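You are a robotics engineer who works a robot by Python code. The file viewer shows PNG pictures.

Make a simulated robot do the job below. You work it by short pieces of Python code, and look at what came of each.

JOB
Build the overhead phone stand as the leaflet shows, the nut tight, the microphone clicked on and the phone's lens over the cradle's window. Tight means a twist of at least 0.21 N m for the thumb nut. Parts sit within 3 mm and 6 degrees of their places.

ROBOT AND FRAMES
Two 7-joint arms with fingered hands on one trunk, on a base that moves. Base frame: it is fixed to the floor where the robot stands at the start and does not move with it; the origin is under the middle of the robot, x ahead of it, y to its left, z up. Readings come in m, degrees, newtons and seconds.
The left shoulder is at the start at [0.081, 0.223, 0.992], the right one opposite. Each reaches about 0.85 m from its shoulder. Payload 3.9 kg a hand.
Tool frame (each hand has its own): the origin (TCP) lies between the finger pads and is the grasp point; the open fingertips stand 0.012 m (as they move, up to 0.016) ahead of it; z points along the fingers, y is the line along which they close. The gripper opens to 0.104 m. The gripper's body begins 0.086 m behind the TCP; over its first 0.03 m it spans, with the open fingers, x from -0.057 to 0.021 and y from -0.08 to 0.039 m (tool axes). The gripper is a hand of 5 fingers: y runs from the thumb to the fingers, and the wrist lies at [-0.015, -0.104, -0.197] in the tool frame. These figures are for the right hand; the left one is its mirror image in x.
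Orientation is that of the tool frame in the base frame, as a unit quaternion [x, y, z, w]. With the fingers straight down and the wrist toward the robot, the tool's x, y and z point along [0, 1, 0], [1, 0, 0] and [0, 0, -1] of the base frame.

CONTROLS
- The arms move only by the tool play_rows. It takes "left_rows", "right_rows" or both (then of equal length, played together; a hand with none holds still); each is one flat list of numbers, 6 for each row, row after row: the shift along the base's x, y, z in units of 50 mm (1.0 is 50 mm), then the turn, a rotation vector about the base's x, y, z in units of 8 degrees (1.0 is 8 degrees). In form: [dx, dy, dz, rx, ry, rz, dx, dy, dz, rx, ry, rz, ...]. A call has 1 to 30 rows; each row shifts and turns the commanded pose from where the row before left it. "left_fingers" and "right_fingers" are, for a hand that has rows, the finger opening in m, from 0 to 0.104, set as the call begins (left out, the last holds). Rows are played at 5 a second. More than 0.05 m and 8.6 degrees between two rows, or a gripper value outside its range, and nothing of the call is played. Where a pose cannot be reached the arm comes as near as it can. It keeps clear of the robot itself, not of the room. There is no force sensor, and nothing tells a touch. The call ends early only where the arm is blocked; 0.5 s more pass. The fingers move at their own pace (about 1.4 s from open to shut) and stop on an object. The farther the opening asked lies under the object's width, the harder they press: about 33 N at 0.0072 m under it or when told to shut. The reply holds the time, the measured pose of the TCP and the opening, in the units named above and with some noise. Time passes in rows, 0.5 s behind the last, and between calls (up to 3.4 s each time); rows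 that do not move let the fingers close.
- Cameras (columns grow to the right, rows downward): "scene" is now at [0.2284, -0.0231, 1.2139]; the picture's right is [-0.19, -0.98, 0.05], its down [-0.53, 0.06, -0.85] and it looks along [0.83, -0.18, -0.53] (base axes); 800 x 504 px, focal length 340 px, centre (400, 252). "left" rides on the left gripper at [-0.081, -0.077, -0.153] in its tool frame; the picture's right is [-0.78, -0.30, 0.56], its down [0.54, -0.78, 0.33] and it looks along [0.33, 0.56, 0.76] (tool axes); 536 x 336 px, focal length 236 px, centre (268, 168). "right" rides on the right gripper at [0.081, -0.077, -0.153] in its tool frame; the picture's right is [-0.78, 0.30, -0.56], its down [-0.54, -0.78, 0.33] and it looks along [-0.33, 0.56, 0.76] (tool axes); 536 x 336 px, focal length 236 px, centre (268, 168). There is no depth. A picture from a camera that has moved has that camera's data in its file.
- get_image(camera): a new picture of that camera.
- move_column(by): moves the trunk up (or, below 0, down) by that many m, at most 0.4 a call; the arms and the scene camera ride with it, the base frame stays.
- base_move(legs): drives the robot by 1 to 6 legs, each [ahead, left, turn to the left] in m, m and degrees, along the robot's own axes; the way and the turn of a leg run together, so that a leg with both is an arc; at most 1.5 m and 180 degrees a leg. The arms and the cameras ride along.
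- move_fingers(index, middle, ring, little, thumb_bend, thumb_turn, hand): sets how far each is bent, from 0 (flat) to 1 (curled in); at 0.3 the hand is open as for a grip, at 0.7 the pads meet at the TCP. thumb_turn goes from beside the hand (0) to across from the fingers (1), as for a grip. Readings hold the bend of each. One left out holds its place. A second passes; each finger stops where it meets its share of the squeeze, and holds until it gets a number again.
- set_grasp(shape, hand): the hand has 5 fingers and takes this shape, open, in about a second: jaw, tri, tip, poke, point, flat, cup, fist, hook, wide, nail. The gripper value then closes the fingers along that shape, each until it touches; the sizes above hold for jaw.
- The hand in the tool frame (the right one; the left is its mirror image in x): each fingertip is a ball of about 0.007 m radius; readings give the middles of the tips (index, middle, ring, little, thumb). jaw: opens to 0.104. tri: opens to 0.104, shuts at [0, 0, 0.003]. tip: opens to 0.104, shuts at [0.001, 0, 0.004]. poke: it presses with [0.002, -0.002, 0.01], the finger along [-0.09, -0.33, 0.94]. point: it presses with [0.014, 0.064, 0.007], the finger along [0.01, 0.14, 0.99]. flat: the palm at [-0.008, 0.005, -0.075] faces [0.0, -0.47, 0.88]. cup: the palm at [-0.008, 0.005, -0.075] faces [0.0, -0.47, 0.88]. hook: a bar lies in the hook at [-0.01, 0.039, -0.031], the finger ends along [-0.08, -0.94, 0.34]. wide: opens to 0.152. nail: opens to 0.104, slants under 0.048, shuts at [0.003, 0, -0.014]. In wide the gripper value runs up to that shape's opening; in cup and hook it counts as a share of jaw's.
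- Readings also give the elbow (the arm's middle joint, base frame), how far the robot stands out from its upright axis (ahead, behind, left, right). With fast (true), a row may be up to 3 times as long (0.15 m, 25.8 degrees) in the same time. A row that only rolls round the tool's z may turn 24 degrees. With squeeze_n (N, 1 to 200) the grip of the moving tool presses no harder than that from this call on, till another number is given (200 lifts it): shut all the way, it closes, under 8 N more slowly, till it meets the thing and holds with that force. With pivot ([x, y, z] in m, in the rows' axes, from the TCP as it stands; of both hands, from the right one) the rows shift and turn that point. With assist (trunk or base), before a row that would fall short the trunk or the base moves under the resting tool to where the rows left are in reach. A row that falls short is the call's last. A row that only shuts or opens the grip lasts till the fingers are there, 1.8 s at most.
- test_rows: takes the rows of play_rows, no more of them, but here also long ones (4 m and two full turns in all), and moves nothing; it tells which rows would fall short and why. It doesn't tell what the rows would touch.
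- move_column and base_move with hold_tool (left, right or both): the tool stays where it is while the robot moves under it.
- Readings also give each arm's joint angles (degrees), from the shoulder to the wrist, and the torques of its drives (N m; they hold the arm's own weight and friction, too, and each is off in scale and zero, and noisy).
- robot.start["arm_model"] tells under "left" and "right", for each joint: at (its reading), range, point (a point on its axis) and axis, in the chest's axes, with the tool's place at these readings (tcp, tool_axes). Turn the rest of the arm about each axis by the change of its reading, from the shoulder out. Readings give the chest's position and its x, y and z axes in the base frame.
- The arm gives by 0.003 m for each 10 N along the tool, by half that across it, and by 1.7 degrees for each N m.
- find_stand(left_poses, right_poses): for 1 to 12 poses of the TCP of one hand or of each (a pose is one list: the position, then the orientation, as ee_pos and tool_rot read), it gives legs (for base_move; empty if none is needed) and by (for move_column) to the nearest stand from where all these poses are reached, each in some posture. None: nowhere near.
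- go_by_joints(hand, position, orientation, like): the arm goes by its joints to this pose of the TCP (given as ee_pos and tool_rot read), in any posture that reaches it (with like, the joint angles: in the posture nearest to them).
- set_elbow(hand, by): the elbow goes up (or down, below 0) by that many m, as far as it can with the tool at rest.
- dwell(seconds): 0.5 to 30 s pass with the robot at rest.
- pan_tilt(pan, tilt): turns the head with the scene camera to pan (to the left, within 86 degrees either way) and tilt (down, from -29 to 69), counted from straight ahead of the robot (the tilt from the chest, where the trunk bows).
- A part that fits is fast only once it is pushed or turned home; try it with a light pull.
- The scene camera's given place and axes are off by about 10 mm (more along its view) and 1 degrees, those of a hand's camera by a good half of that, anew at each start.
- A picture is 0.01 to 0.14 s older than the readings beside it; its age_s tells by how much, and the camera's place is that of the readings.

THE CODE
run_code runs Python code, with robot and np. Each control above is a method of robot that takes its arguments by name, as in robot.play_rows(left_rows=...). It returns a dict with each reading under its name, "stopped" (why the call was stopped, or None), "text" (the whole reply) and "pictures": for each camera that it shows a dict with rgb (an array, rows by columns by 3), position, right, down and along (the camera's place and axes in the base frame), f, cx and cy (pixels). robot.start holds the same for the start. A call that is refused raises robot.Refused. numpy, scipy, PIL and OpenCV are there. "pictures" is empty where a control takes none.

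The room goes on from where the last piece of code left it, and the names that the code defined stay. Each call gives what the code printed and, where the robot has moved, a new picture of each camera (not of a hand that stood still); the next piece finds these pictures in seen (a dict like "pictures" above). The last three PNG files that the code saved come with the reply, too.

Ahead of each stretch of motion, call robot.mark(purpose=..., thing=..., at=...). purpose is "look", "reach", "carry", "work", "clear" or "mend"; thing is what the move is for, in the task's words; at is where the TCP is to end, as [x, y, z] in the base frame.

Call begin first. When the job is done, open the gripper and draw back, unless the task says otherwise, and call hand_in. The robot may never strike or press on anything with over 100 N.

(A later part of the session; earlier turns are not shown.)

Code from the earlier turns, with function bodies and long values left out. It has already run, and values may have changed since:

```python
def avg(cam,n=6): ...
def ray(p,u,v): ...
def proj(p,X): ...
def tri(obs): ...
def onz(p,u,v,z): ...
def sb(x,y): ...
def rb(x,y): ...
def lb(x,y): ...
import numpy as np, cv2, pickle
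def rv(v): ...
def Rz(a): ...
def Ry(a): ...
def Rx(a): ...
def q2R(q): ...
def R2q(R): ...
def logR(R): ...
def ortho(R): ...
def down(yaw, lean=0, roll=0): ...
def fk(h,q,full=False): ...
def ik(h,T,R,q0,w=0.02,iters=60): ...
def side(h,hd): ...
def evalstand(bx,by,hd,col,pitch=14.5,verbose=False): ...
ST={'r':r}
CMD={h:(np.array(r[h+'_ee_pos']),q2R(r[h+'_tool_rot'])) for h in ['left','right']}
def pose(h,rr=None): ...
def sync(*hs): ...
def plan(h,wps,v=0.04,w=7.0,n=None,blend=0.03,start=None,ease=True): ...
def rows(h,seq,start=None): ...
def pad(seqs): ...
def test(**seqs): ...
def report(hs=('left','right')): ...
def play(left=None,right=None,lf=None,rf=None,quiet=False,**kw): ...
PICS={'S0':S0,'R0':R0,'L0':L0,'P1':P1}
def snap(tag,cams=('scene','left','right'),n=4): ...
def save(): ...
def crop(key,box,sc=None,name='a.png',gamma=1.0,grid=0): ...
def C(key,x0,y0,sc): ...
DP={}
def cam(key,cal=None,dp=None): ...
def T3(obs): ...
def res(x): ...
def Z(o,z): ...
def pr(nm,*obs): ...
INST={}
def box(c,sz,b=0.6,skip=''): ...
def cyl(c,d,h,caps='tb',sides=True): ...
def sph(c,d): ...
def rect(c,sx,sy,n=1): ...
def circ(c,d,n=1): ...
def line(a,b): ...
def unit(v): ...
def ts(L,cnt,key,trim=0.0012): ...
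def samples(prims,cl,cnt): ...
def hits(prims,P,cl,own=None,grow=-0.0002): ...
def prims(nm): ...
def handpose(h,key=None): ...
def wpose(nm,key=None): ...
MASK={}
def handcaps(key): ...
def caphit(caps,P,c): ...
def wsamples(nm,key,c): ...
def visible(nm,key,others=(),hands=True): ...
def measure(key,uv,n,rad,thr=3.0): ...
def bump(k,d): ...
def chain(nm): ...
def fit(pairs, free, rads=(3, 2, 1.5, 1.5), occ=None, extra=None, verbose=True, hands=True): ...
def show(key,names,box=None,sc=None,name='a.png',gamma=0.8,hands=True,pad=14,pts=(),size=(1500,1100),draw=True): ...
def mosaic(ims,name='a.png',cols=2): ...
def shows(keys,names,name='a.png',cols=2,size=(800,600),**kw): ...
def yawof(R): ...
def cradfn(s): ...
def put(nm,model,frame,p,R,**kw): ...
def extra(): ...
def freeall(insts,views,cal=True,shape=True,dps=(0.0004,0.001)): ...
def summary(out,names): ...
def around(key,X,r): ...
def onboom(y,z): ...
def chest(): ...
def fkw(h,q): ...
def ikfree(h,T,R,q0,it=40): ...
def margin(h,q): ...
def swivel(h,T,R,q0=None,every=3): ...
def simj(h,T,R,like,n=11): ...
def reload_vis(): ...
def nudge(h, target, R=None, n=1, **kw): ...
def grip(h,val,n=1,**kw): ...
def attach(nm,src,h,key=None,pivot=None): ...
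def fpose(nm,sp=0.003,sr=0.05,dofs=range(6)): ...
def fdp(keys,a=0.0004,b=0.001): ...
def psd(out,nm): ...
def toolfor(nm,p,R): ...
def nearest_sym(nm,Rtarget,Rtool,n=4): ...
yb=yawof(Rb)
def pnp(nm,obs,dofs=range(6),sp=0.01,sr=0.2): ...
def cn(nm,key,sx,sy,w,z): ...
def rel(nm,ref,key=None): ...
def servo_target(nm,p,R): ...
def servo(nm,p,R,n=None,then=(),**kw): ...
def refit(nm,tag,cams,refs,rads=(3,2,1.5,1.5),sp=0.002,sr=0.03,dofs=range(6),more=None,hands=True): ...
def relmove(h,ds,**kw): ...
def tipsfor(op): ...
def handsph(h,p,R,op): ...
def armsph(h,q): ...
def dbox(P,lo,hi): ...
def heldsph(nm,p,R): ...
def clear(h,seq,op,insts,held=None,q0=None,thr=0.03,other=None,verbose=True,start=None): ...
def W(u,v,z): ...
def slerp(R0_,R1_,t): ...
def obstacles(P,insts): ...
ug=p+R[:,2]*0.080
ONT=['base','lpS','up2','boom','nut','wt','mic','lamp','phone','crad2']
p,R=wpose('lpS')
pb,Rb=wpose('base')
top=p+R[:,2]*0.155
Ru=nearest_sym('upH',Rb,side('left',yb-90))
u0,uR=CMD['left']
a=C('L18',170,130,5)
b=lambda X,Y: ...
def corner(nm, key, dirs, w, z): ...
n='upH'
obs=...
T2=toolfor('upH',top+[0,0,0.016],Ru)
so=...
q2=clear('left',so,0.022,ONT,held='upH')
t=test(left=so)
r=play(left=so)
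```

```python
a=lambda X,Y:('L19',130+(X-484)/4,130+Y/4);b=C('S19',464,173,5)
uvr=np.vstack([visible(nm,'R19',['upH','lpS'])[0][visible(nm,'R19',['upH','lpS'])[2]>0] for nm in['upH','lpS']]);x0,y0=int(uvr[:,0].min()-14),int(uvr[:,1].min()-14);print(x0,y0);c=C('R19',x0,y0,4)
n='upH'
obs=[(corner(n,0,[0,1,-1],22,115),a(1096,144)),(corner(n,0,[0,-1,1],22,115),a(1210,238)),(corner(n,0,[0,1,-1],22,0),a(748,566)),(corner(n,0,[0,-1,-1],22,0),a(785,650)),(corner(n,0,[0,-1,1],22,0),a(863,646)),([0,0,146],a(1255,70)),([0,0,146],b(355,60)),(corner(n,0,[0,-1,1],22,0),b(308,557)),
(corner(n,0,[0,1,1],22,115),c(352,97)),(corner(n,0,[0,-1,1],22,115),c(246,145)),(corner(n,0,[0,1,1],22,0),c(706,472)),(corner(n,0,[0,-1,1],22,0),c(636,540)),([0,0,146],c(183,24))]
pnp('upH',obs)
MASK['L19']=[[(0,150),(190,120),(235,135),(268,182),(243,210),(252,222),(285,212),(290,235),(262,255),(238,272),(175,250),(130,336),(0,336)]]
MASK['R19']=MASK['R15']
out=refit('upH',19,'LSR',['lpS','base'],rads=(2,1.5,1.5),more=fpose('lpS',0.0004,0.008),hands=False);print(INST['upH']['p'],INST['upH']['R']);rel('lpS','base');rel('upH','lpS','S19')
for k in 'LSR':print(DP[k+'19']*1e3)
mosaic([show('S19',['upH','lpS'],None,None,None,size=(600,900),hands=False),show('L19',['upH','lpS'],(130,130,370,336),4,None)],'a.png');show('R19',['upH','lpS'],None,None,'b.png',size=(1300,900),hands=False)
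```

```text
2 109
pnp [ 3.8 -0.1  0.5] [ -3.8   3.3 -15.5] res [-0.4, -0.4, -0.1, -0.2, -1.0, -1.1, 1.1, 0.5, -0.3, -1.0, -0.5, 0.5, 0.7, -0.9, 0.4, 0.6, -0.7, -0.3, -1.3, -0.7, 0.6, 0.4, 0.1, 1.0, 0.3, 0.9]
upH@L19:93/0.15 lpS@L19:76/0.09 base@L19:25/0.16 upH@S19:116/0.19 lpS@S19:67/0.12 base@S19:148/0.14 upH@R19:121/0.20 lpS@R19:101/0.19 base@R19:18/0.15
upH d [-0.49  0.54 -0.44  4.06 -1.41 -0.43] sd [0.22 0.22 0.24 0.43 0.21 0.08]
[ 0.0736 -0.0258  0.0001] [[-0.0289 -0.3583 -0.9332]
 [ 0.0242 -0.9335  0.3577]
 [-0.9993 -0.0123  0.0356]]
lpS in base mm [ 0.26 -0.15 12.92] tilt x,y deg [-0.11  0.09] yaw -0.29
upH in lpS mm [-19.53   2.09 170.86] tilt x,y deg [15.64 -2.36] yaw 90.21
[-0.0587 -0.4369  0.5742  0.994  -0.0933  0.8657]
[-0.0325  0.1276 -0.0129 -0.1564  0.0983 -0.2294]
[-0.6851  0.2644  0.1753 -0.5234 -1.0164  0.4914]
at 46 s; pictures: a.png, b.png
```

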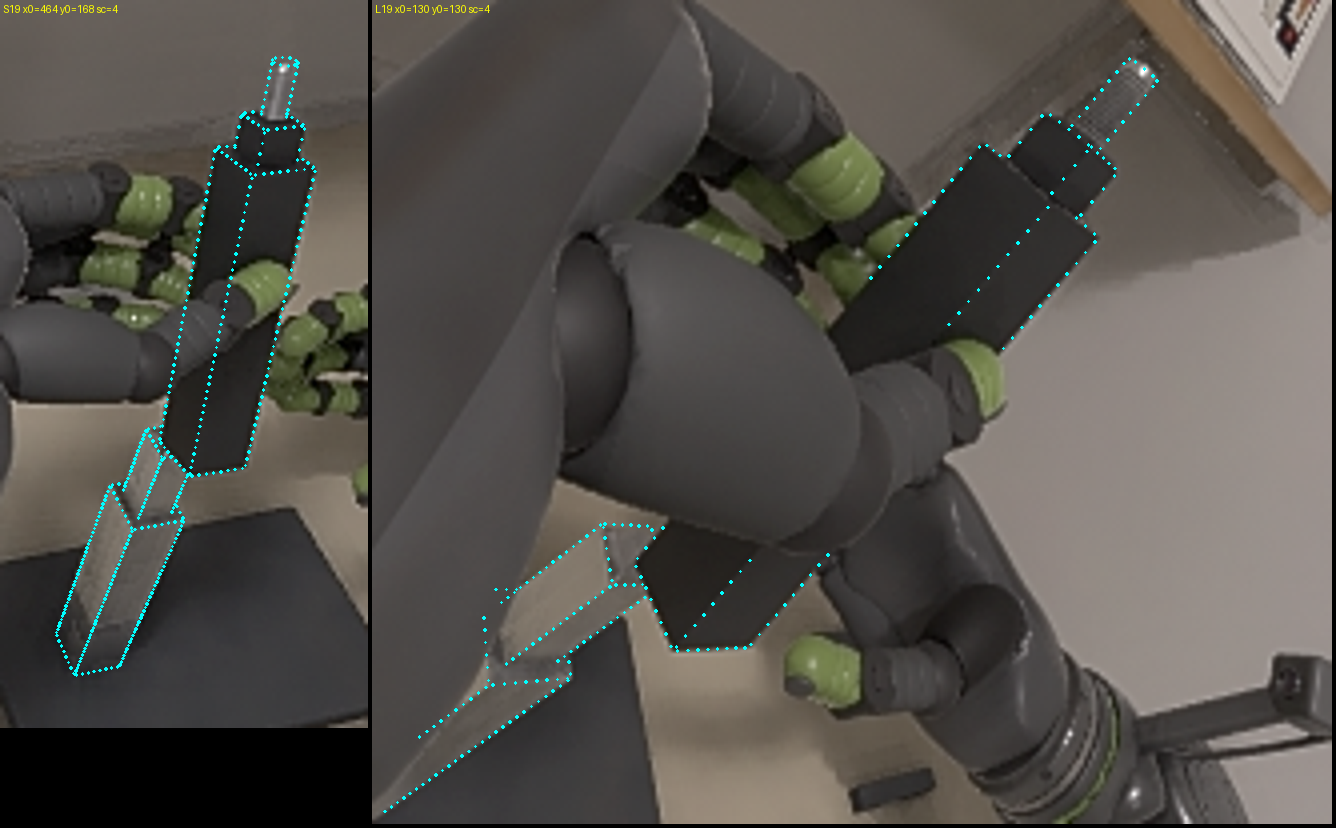

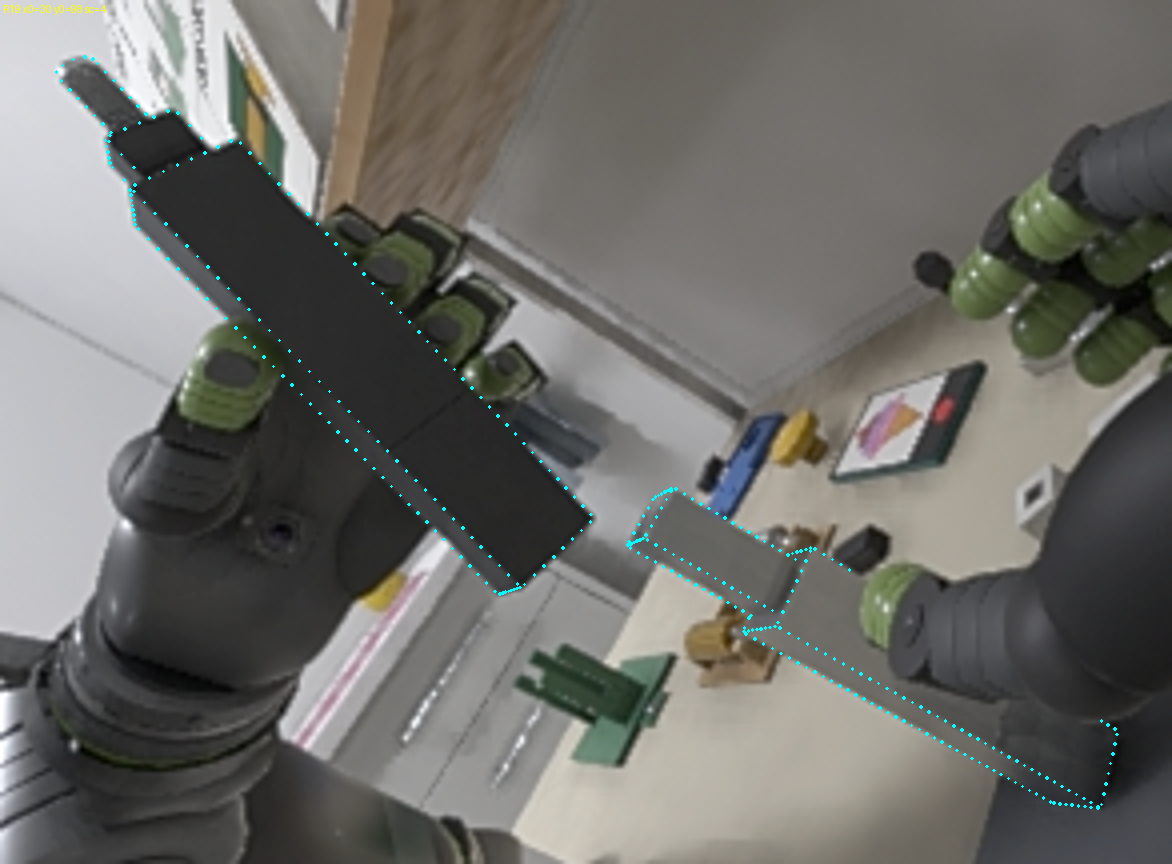

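```python
p,R=wpose('lpS');top=p+R[:,2]*0.155;Ru=nearest_sym('upH',R,pose('left')[1])
T=servo_target('upH',top+[0,0,0.004],Ru);seq=plan('left',[(T[0]+[0,0,0.006],T[1]),T],v=0.02,w=6,blend=0.005)
for pp,RR in seq:print((pp+RR@INST['upH']['p']-top)*1e3)
clear('left',seq,0.022,ONT,held='upH');t=test(left=seq);assert 'every row' in t['text']
r=play(left=seq);print(r['left_fingertips'])
def look_up(tag,rads=(4,3,2,1.5)):
    snap(tag);MASK[f'L{tag}']=MASK['L19'];MASK[f'R{tag}']=MASK['R15']
    out=refit('upH',tag,'LSR',['lpS','base'],rads=rads,more=fpose('lpS',0.0003,0.006),hands=False);rel('lpS','base');rel('upH','lpS',f'S{tag}')
    mosaic([show(f'S{tag}',['upH','lpS'],None,None,None,size=(500,800),hands=False),show(f'R{tag}',['upH','lpS'],None,None,None,size=(1100,800),hands=False)],'a.png')
look_up(20)
```

```text
[-18.367    0.0998  14.5881]
[-12.9539   0.3048  12.5911]
[-7.4811  0.5041 11.0579]
[-1.9849  0.6979  9.0092]
[-1.3884  0.7186  3.9043]
left 5 rows; joint margin (np.float64(26.0), np.int64(4), 0) end q [ 29.   6. -54. 114. -32. -28. 123.] elb [ 0.4  -0.    0.83] 
   {'lpS/held': '6@4', 'table/upper': '27@0'}
5 rows: every row is in reach
left fingertips at the last pose, as now bent (base frame): [[0.638, -0.431, 1.038], [0.639, -0.43, 1.025], [0.64, -0.426, 1.008], [0.647, -0.414, 0.994], [0.609, -0.434, 1.029]]
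t 47.2 stopped None chest [0.1972, -0.2288, 1.128]
left [ 0.6226 -0.4296  1.0312] err mm [ 0.1 -1.1  0.8] deg [0.21 0.02 0.26] open 0.0142 bend [0.63, 0.65, 0.68, 0.7, 0.63, 1.0] 
   q [28.5, 6.4, -53.6, 114.4, -31.3, -28.3, 122.9] elb [0.4018, -0.0008, 0.8306] tq [10.32, -3.83, 2.56, 7.25, -0.5, 0.99, 0.1]
[[-0.0014, 0.0158, 0.0036], [0.0102, 0.0142, 0.0026], [0.0268, 0.0095, 0.0003], [0.0429, 0.0111, -0.0132], [0.0004, -0.0142, 0.0016]]
upH@L20:91/0.41 lpS@L20:53/0.11 base@L20:4/0.18 upH@S20:103/0.21 lpS@S20:65/0.11 base@S20:152/0.15 upH@R20:94/0.69 lpS@R20:104/0.20 base@R20:18/0.13
upH d [ 1.95 -0.07 -1.44  1.54 -0.71  3.73] sd [0.25 0.21 0.27 0.67 0.29 0.13]
lpS in base mm [ 0.45 -0.24 12.99] tilt x,y deg [-0.06 -0.01] yaw -0.35
upH in lpS mm [  4.15   1.83 157.8 ] tilt x,y deg [-3.75  0.1 ] yaw 88.71
at 47 s; pictures: scene, left, a.png
```

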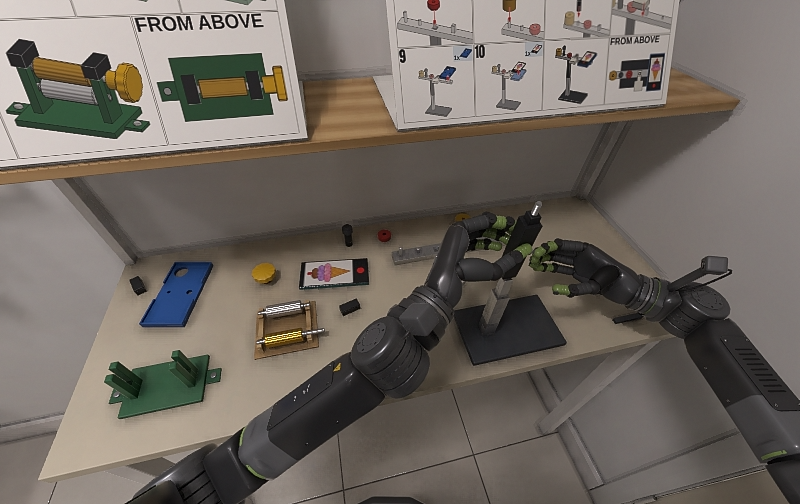

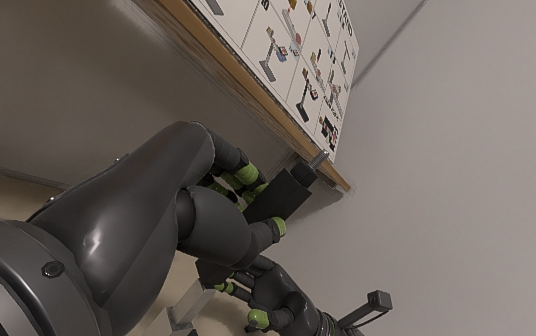

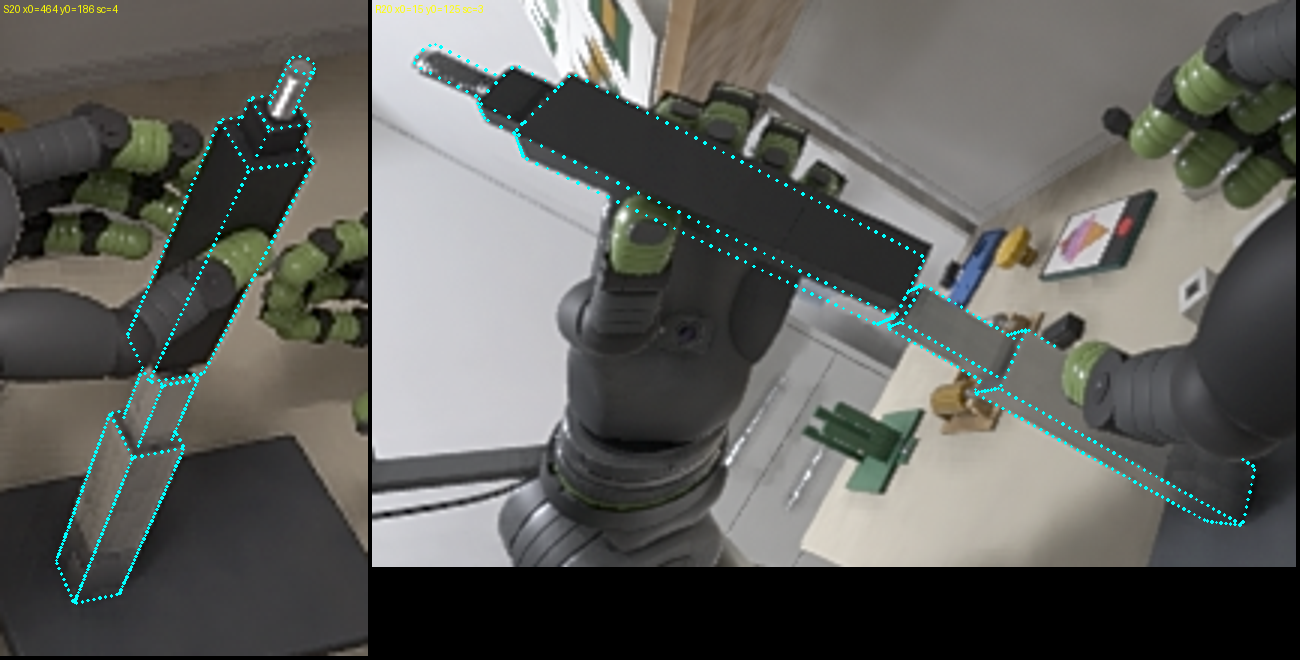

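```python
look_up(21,rads=(5,4,3,2,1.5,1.5))
for c in 'SLR':print(c,np.abs(PICS[c+'21']['rgb'].astype(int)-PICS[c+'20']['rgb']).mean(),PICS[c+'21']['position']-PICS[c+'20']['position'])
mosaic([crop(k,(10,110,240,260),5,None) for k in('R20','R21')],'b.png',1)
```

```text
upH@L21:89/0.16 lpS@L21:57/0.14 base@L21:3/0.08 upH@S21:104/0.16 lpS@S21:68/0.12 base@S21:152/0.14 upH@R21:117/0.16 lpS@R21:102/0.20 base@R21:18/0.11
upH d [ 0.5   1.06  1.13 -0.5  -1.75  1.94] sd [0.23 0.2  0.25 0.51 0.2  0.08]
lpS in base mm [ 0.52 -0.29 13.01] tilt x,y deg [-0.1   0.01] yaw -0.39
upH in lpS mm [  8.06  -1.73 158.05] tilt x,y deg [-5.65  1.87] yaw 88.69
S 0.423104332010582 [0. 0. 0.]
L 4.381916681473585 [0. 0. 0.]
R 3.693339478204217 [0. 0. 0.]
at 47 s; pictures: a.png, b.png
```

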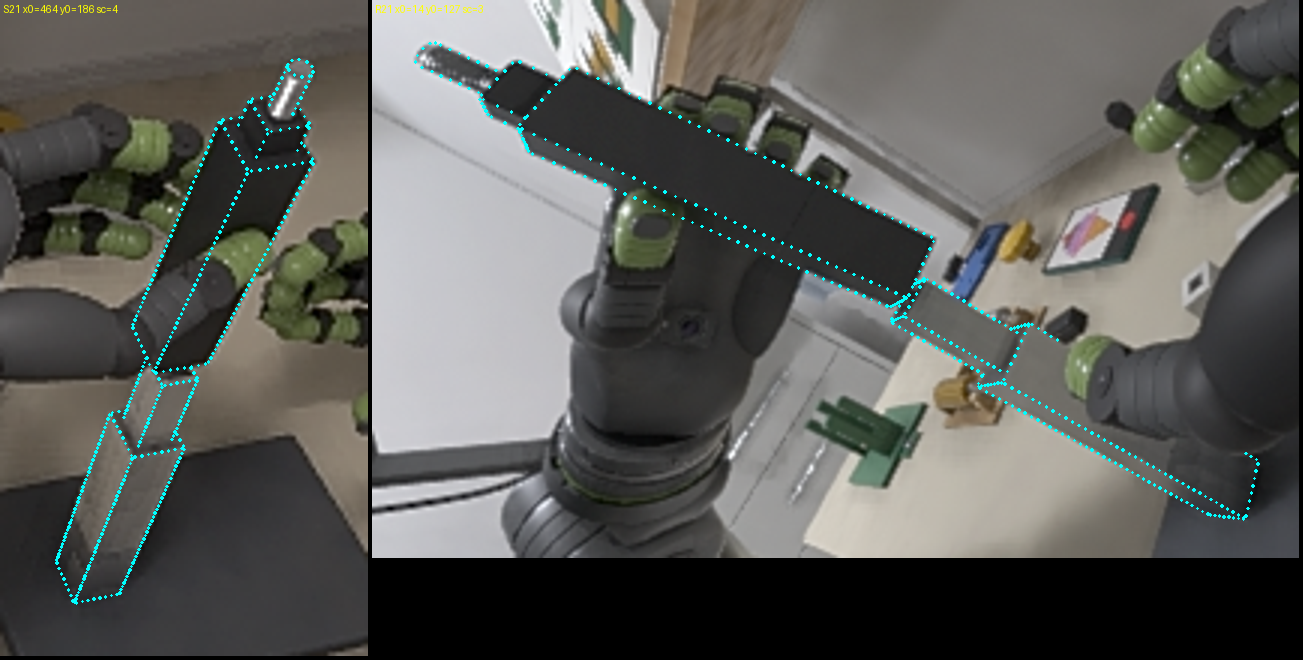

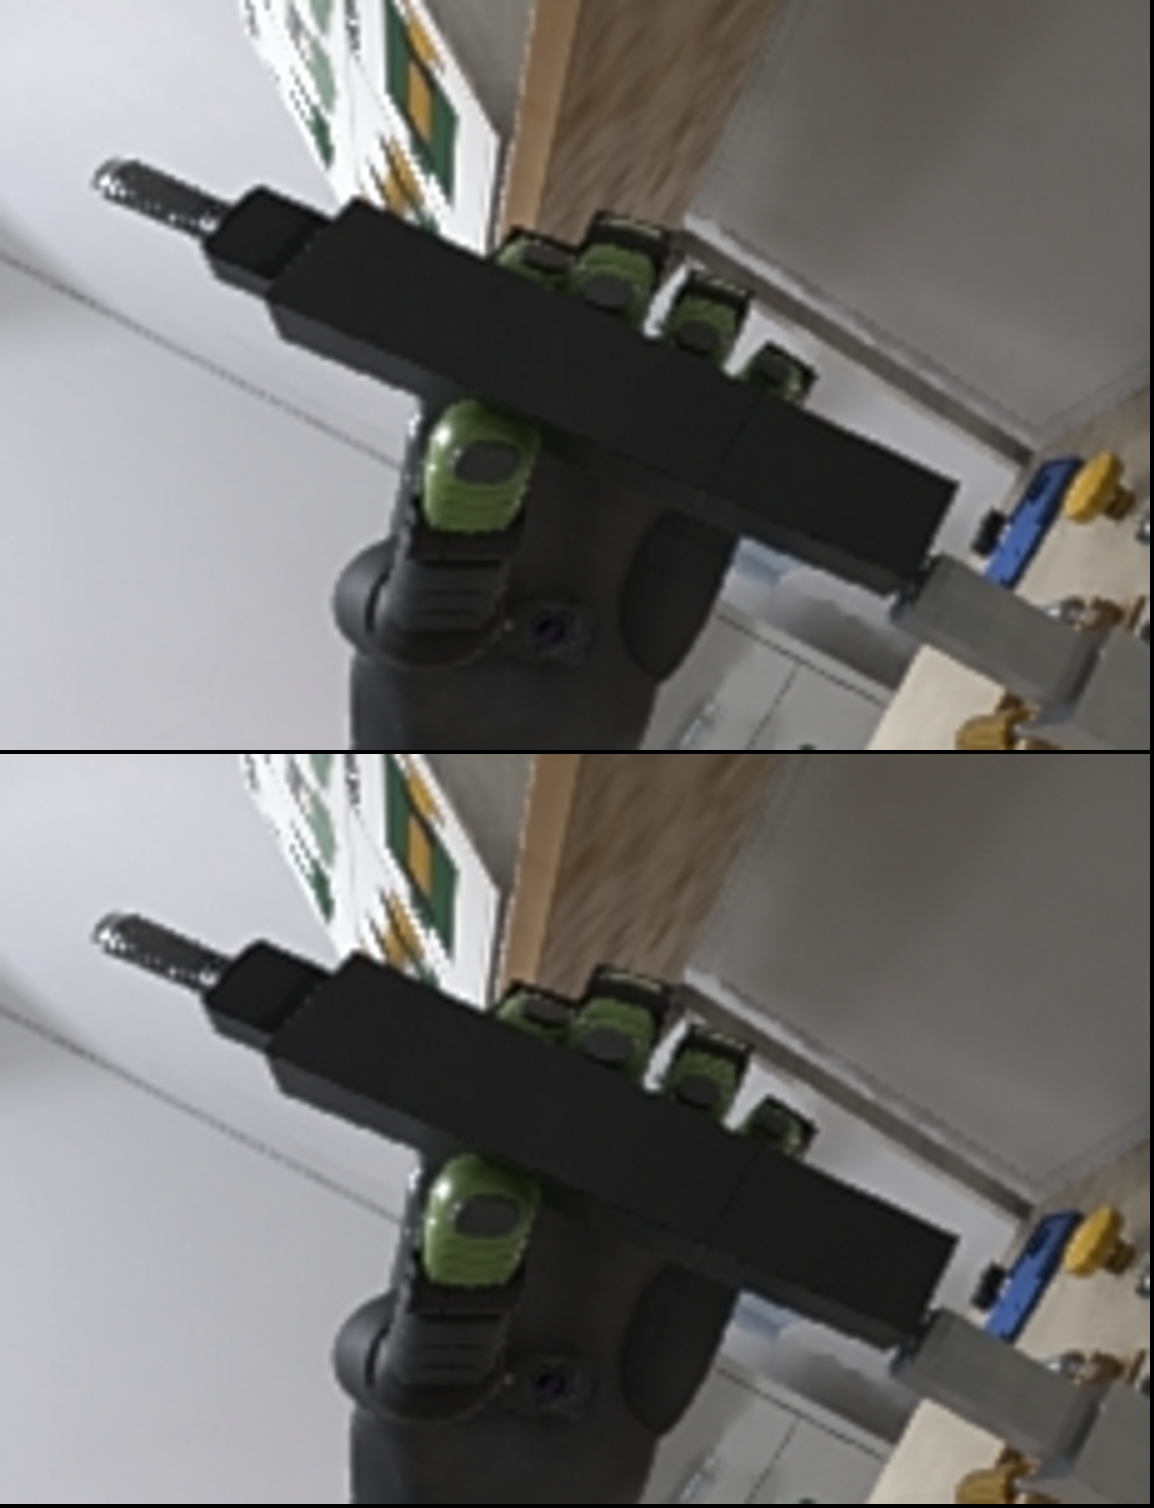

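```python
p,R=wpose('lpS');top=p+R[:,2]*0.155;Ru=nearest_sym('upH',R,pose('left')[1])
servo('upH',top+[0,0,0.004],Ru,n=2);print(ST['r']['left_fingertips'])
look_up(22,rads=(6,5,4,3,2,1.5,1.5))
```

```text
t 47.9 stopped None chest [0.1972, -0.229, 1.1279]
left [ 0.6224 -0.4296  1.0333] err mm [-0.  -0.1  1. ] deg [-0.39 -0.13  0.07] open 0.0142 bend [0.63, 0.65, 0.68, 0.7, 0.63, 1.0] 
   q [30.6, 6.0, -55.2, 116.6, -27.1, -36.9, 123.1] elb [0.4107, -0.0055, 0.8367] tq [11.05, -4.05, 2.15, 7.32, -0.45, 0.93, 0.02]
[[-0.0014, 0.0158, 0.0036], [0.01, 0.014, 0.0029], [0.0279, 0.011, -0.0002], [0.0429, 0.0111, -0.0132], [0.0004, -0.0142, 0.0016]]
upH@L22:87/0.18 lpS@L22:64/0.13 base@L22:15/0.16 upH@S22:110/0.17 lpS@S22:70/0.13 base@S22:151/0.15 upH@R22:121/0.15 lpS@R22:108/0.20 base@R22:18/0.14
upH d [ 0.17  0.18  1.55  0.01 -0.27  1.63] sd [0.22 0.2  0.25 0.51 0.19 0.08]
lpS in base mm [ 0.45 -0.36 13.04] tilt x,y deg [-0.16  0.07] yaw -0.42
upH in lpS mm [  2.86  -1.82 159.15] tilt x,y deg [-1.65  0.76] yaw 89.8
at 48 s; pictures: scene, left, a.png
```

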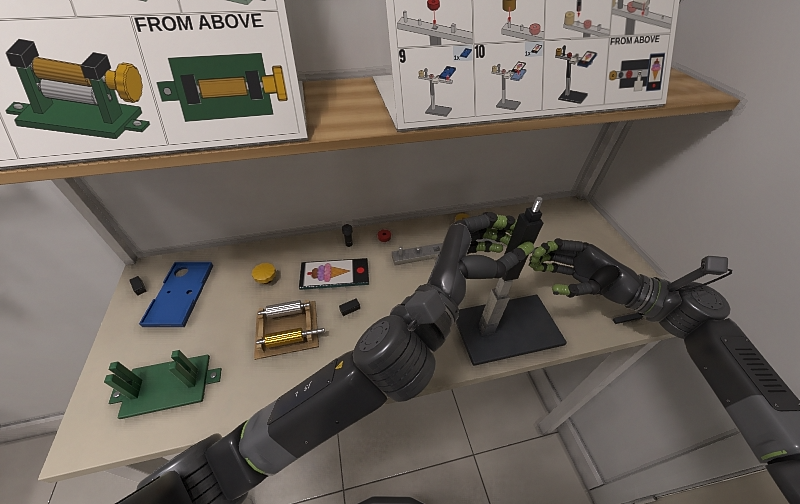

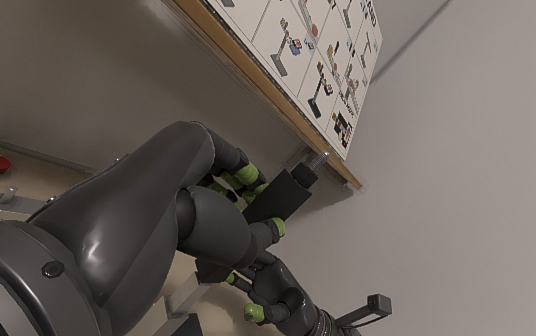

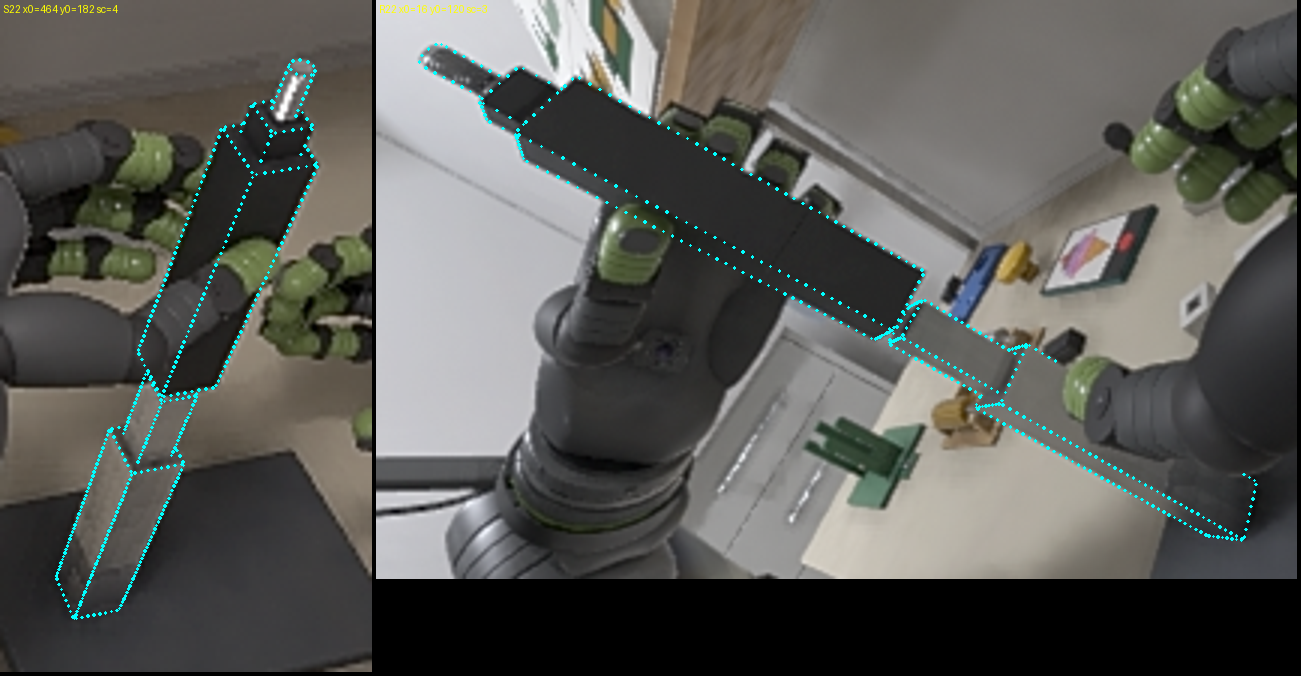

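```python
p,R=wpose('lpS');top=p+R[:,2]*0.155;Ru=nearest_sym('upH',R,pose('left')[1])
servo('upH',top+[-0.0005,0.0002,0.003],Ru,n=1,then=[(0,0,-0.001),(0,0,-0.003),(0,0,-0.003)]);print(ST['r']['left_fingertips'])
look_up(23,rads=(5,4,3,2,1.5,1.5))
```

```text
t 49.1 stopped None chest [0.1953, -0.2279, 1.1292]
left [ 0.6205 -0.4302  1.0293] err mm [-0.8 -1.5  5. ] deg [-0.47 -0.21 -0.17] open 0.0131 bend [0.65, 0.65, 0.66, 0.7, 0.63, 1.0] 
   q [30.6, 6.1, -55.4, 117.1, -25.4, -38.5, 122.6] elb [0.4134, -0.0032, 0.837] tq [7.65, -1.13, 0.49, 3.52, 0.15, -0.33, -0.26]
[[-0.0063, 0.0141, 0.0044], [0.0111, 0.0144, 0.0027], [0.0269, 0.0127, 0.0], [0.0429, 0.0111, -0.0132], [0.0011, -0.0145, 0.0041]]
upH@L23:65/0.50 lpS@L23:60/0.14 base@L23:19/0.14 upH@S23:92/0.57 lpS@S23:65/0.12 base@S23:150/0.15 upH@R23:82/0.69 lpS@R23:104/0.16 base@R23:18/0.10
upH d [-0.59  0.66  1.99 -0.04  1.89  5.02] sd [0.24 0.22 0.29 0.83 0.27 0.13]
lpS in base mm [ 0.25 -0.26 13.24] tilt x,y deg [-0.21  0.16] yaw -0.36
upH in lpS mm [  6.41  -0.81 155.58] tilt x,y deg [-4.95 -1.97] yaw 90.08
at 49 s; pictures: scene, left, a.png
```

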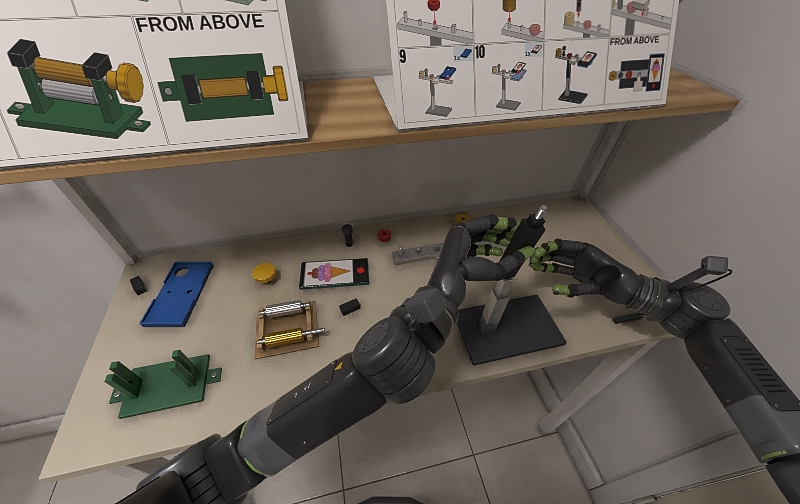

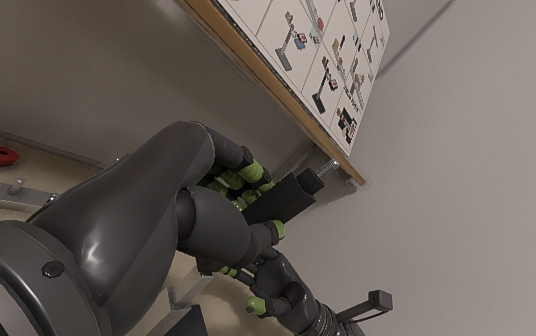

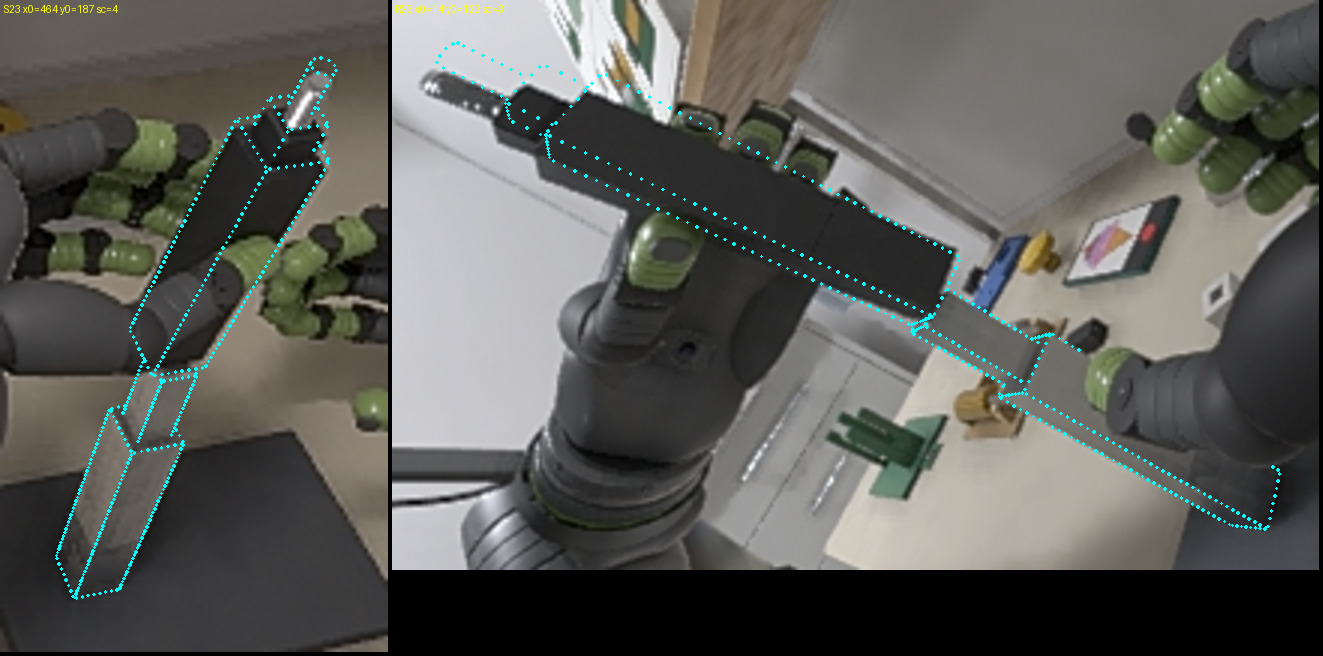

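```python
robot.mark(purpose="mend", thing="upper post", at=[0.62,-0.43,1.034])
relmove('left',[(0,0,0.002),(0,0,0),(0,0,0.004),(0,0,0.004),(0,0,0)],lf=0.0145);print(ST['r']['left_fingertips'])
snap(24);mosaic([crop('S24',(464,180,564,350),5,None,0.7),crop('R24',(10,115,250,260),5,None,0.7)],'a.png');crop('L24',(170,130,370,320),5,'b.png',0.7)
```

```text
t 50.7 stopped None chest [0.1983, -0.2296, 1.1276]
left [ 0.622  -0.4297  1.0361] err mm [ 0.7 -1.   1.8] deg [-0.06  0.17  0.  ] open 0.0152 bend [0.63, 0.64, 0.66, 0.67, 0.64, 1.0] 
   q [31.6, 6.1, -55.3, 117.8, -23.8, -40.2, 121.7] elb [0.4189, -0.0007, 0.8403] tq [10.86, -4.15, 2.63, 7.0, -0.58, 1.07, 0.08]
[[-0.0063, 0.016, 0.0035], [0.0114, 0.0157, 0.0037], [0.0285, 0.0117, 0.0006], [0.0427, 0.0126, -0.0116], [-0.0005, -0.0161, 0.0026]]
at 51 s; pictures: scene, left, a.png, b.png
```

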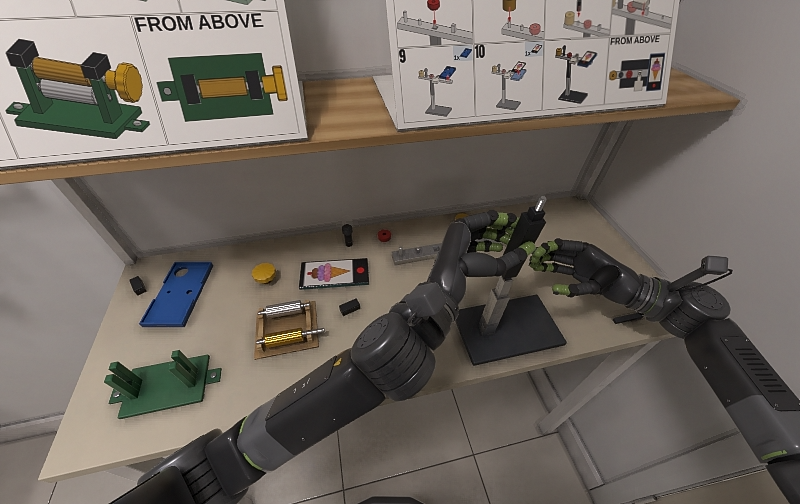

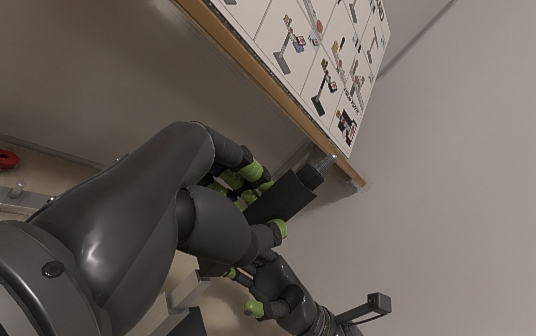

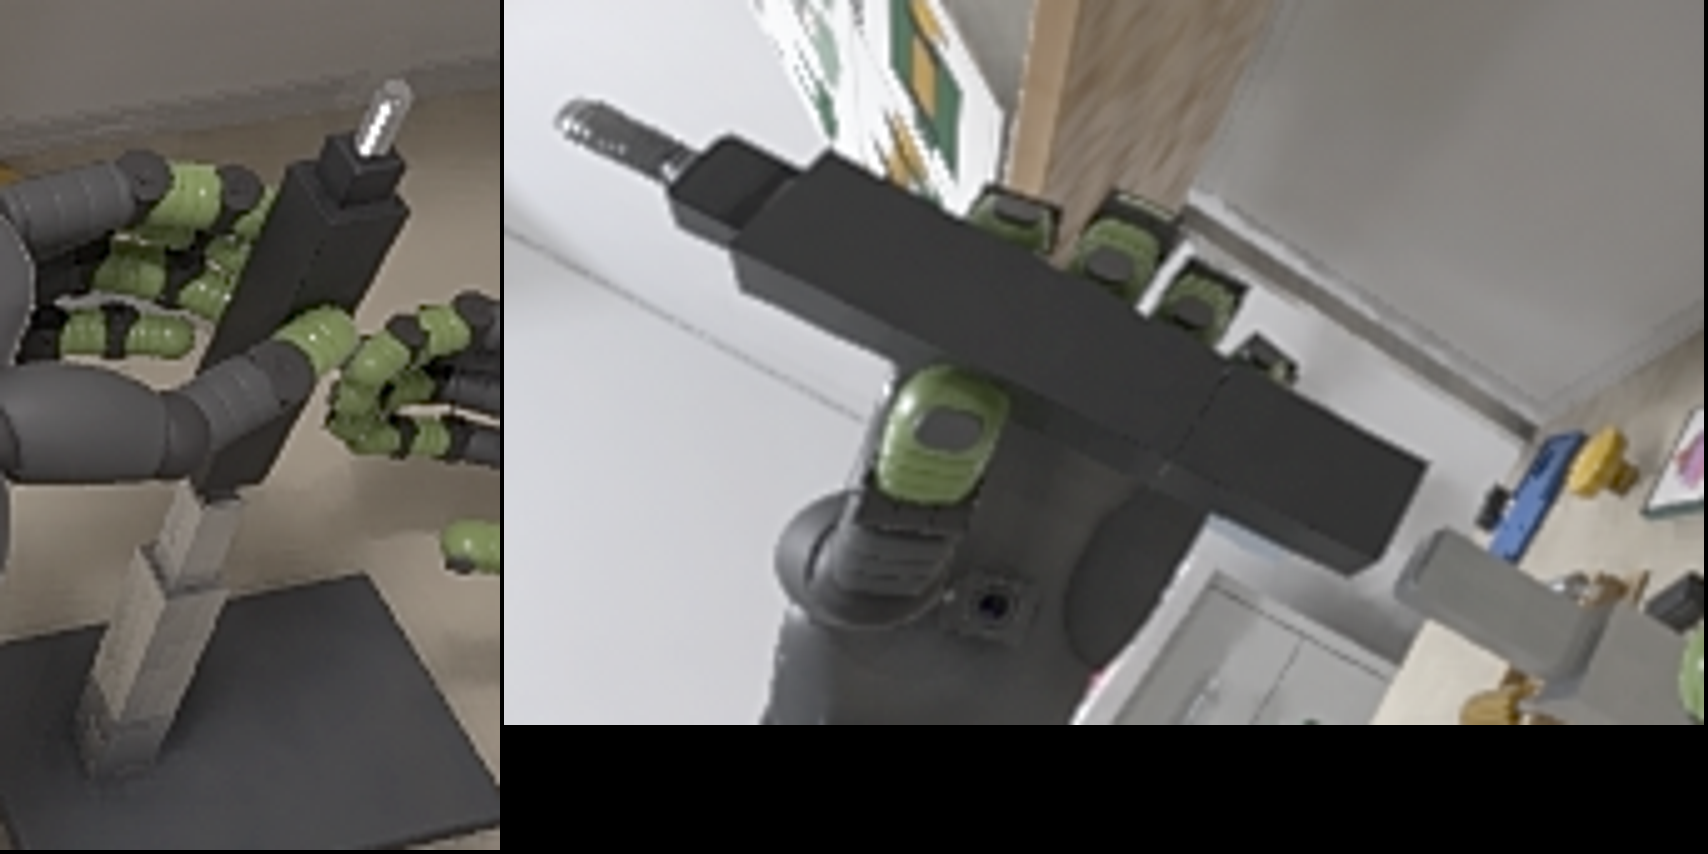

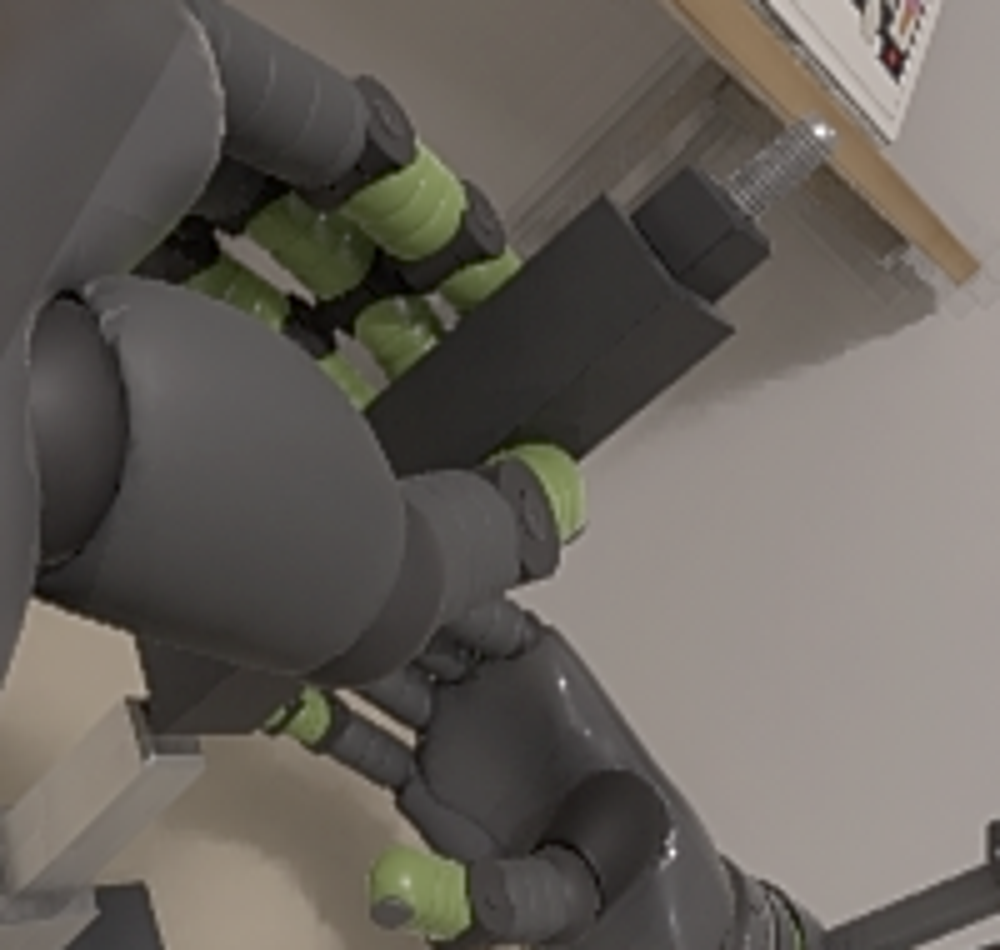

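```python
def settle(nm,tag,cams,refs,more=None,hands=False,dofs=range(6),big=(8,6,5,4),**kw):
    keys=[c+str(tag) for c in cams];p0,R0_=INST[nm]['p'].copy(),INST[nm]['R'].copy();pv=INST[nm].get('pivot',np.zeros(3))
    for rad in big+(3,3,2):
        for i in range(4):
            o=fit([(nm,k) for k in keys],fpose(nm,0.003,0.04,dofs),rads=(rad,),verbose=False,hands=hands,occ=[nm]+list(refs))
            if max(abs(v[0])*(1 if k[2]<3 else 0.05) for k,v in o.items())<0.00015:break
    out=refit(nm,tag,cams,refs,rads=(2,1.5,1.5),more=more,hands=hands,dofs=dofs,**kw)
    print('total change mm',((INST[nm]['p']+INST[nm]['R']@pv-p0-R0_@pv)*1e3).round(2),'deg',np.degrees(logR(INST[nm]['R']@R0_.T)).round(2));return out
def look_up(tag,new=True):
    if new:snap(tag)
    MASK[f'L{tag}']=MASK['L19'];MASK[f'R{tag}']=MASK['R15']
    settle('upH',tag,'LSR',['lpS','base'],more=fpose('lpS',0.0003,0.006));rel('lpS','base');rel('upH','lpS',f'S{tag}')
    mosaic([show(f'S{tag}',['upH','lpS'],None,None,None,size=(500,800),hands=False),show(f'R{tag}',['upH','lpS'],None,None,None,size=(1100,800),hands=False)],'a.png')
look_up(24,False);print(INST['upH']['R'])
```

```text
upH@L24:84/0.20 lpS@L24:61/0.19 base@L24:19/0.14 upH@S24:107/0.15 lpS@S24:71/0.14 base@S24:151/0.14 upH@R24:125/0.20 lpS@R24:105/0.20 base@R24:18/0.31
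upH d [0.45 0.13 0.3  0.03 0.02 0.01] sd [0.22 0.2  0.25 0.53 0.17 0.08]
total change mm [-1.6  -1.71 -3.21] deg [-0.98 -1.62 -0.9 ]
lpS in base mm [ 0.29 -0.25 13.25] tilt x,y deg [-0.18  0.21] yaw -0.36
upH in lpS mm [  4.17   0.61 163.46] tilt x,y deg [-3.83 -0.69] yaw 90.87
[[ 0.007  -0.165  -0.9863]
 [ 0.0248 -0.986   0.1651]
 [-0.9997 -0.0256 -0.0028]]
at 51 s; pictures: a.png
```

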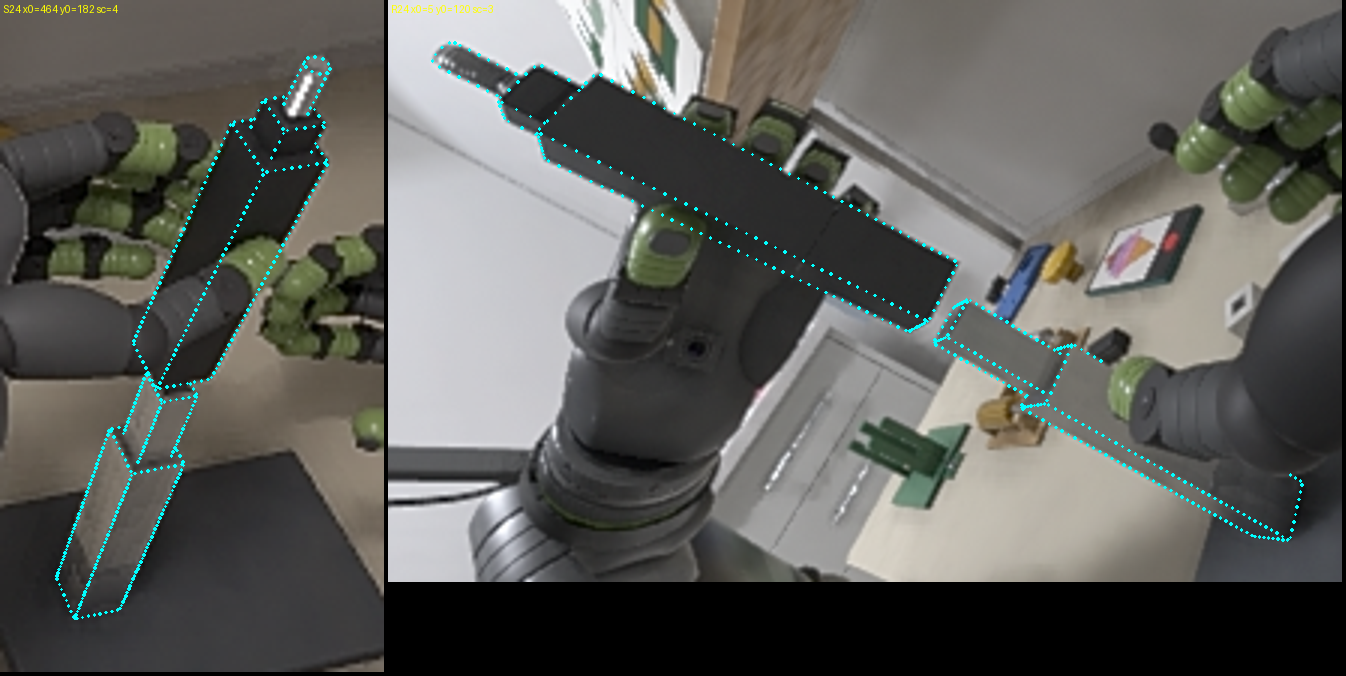

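```python
robot.mark(purpose="carry", thing="upper post", at=[0.622,-0.43,0.985])
p,R=wpose('lpS');top=p+R[:,2]*0.155;Ru=nearest_sym('upH',R,pose('left')[1])
servo('upH',top+[0,0,0.002],Ru,n=1);print(ST['r']['left_fingertips'])
look_up(25)
```

```text
t 51.5 stopped None chest [0.1984, -0.2295, 1.1276]
left [ 0.6221 -0.4289  1.0283] err mm [-0.3 -0.7  0.1] deg [-0.02  0.19  0.  ] open 0.0158 bend [0.63, 0.64, 0.66, 0.67, 0.64, 1.0] 
   q [31.1, 6.1, -54.8, 117.8, -21.0, -40.8, 122.6] elb [0.413, -0.0031, 0.8349] tq [10.85, -4.16, 2.64, 6.91, -0.58, 1.16, 0.1]
[[-0.0063, 0.016, 0.0035], [0.0114, 0.0157, 0.0037], [0.0271, 0.0134, 0.0001], [0.0427, 0.0126, -0.0116], [-0.0004, -0.017, 0.003]]
upH@L25:85/0.20 lpS@L25:66/0.13 base@L25:23/0.12 upH@S25:107/0.14 lpS@S25:63/0.15 base@S25:149/0.15 upH@R25:120/0.17 lpS@R25:98/0.20 base@R25:18/0.28
upH d [ 0.2   0.34 -0.05 -0.31 -0.14 -0.06] sd [0.22 0.2  0.25 0.53 0.17 0.08]
total change mm [-1.31  0.23  0.78] deg [-0.6   0.39  1.78]
lpS in base mm [ 0.25 -0.28 13.3 ] tilt x,y deg [-0.2   0.15] yaw -0.32
upH in lpS mm [  1.59   0.33 156.58] tilt x,y deg [-1.74 -0.32] yaw 90.61
at 51 s; pictures: scene, left, a.png
```

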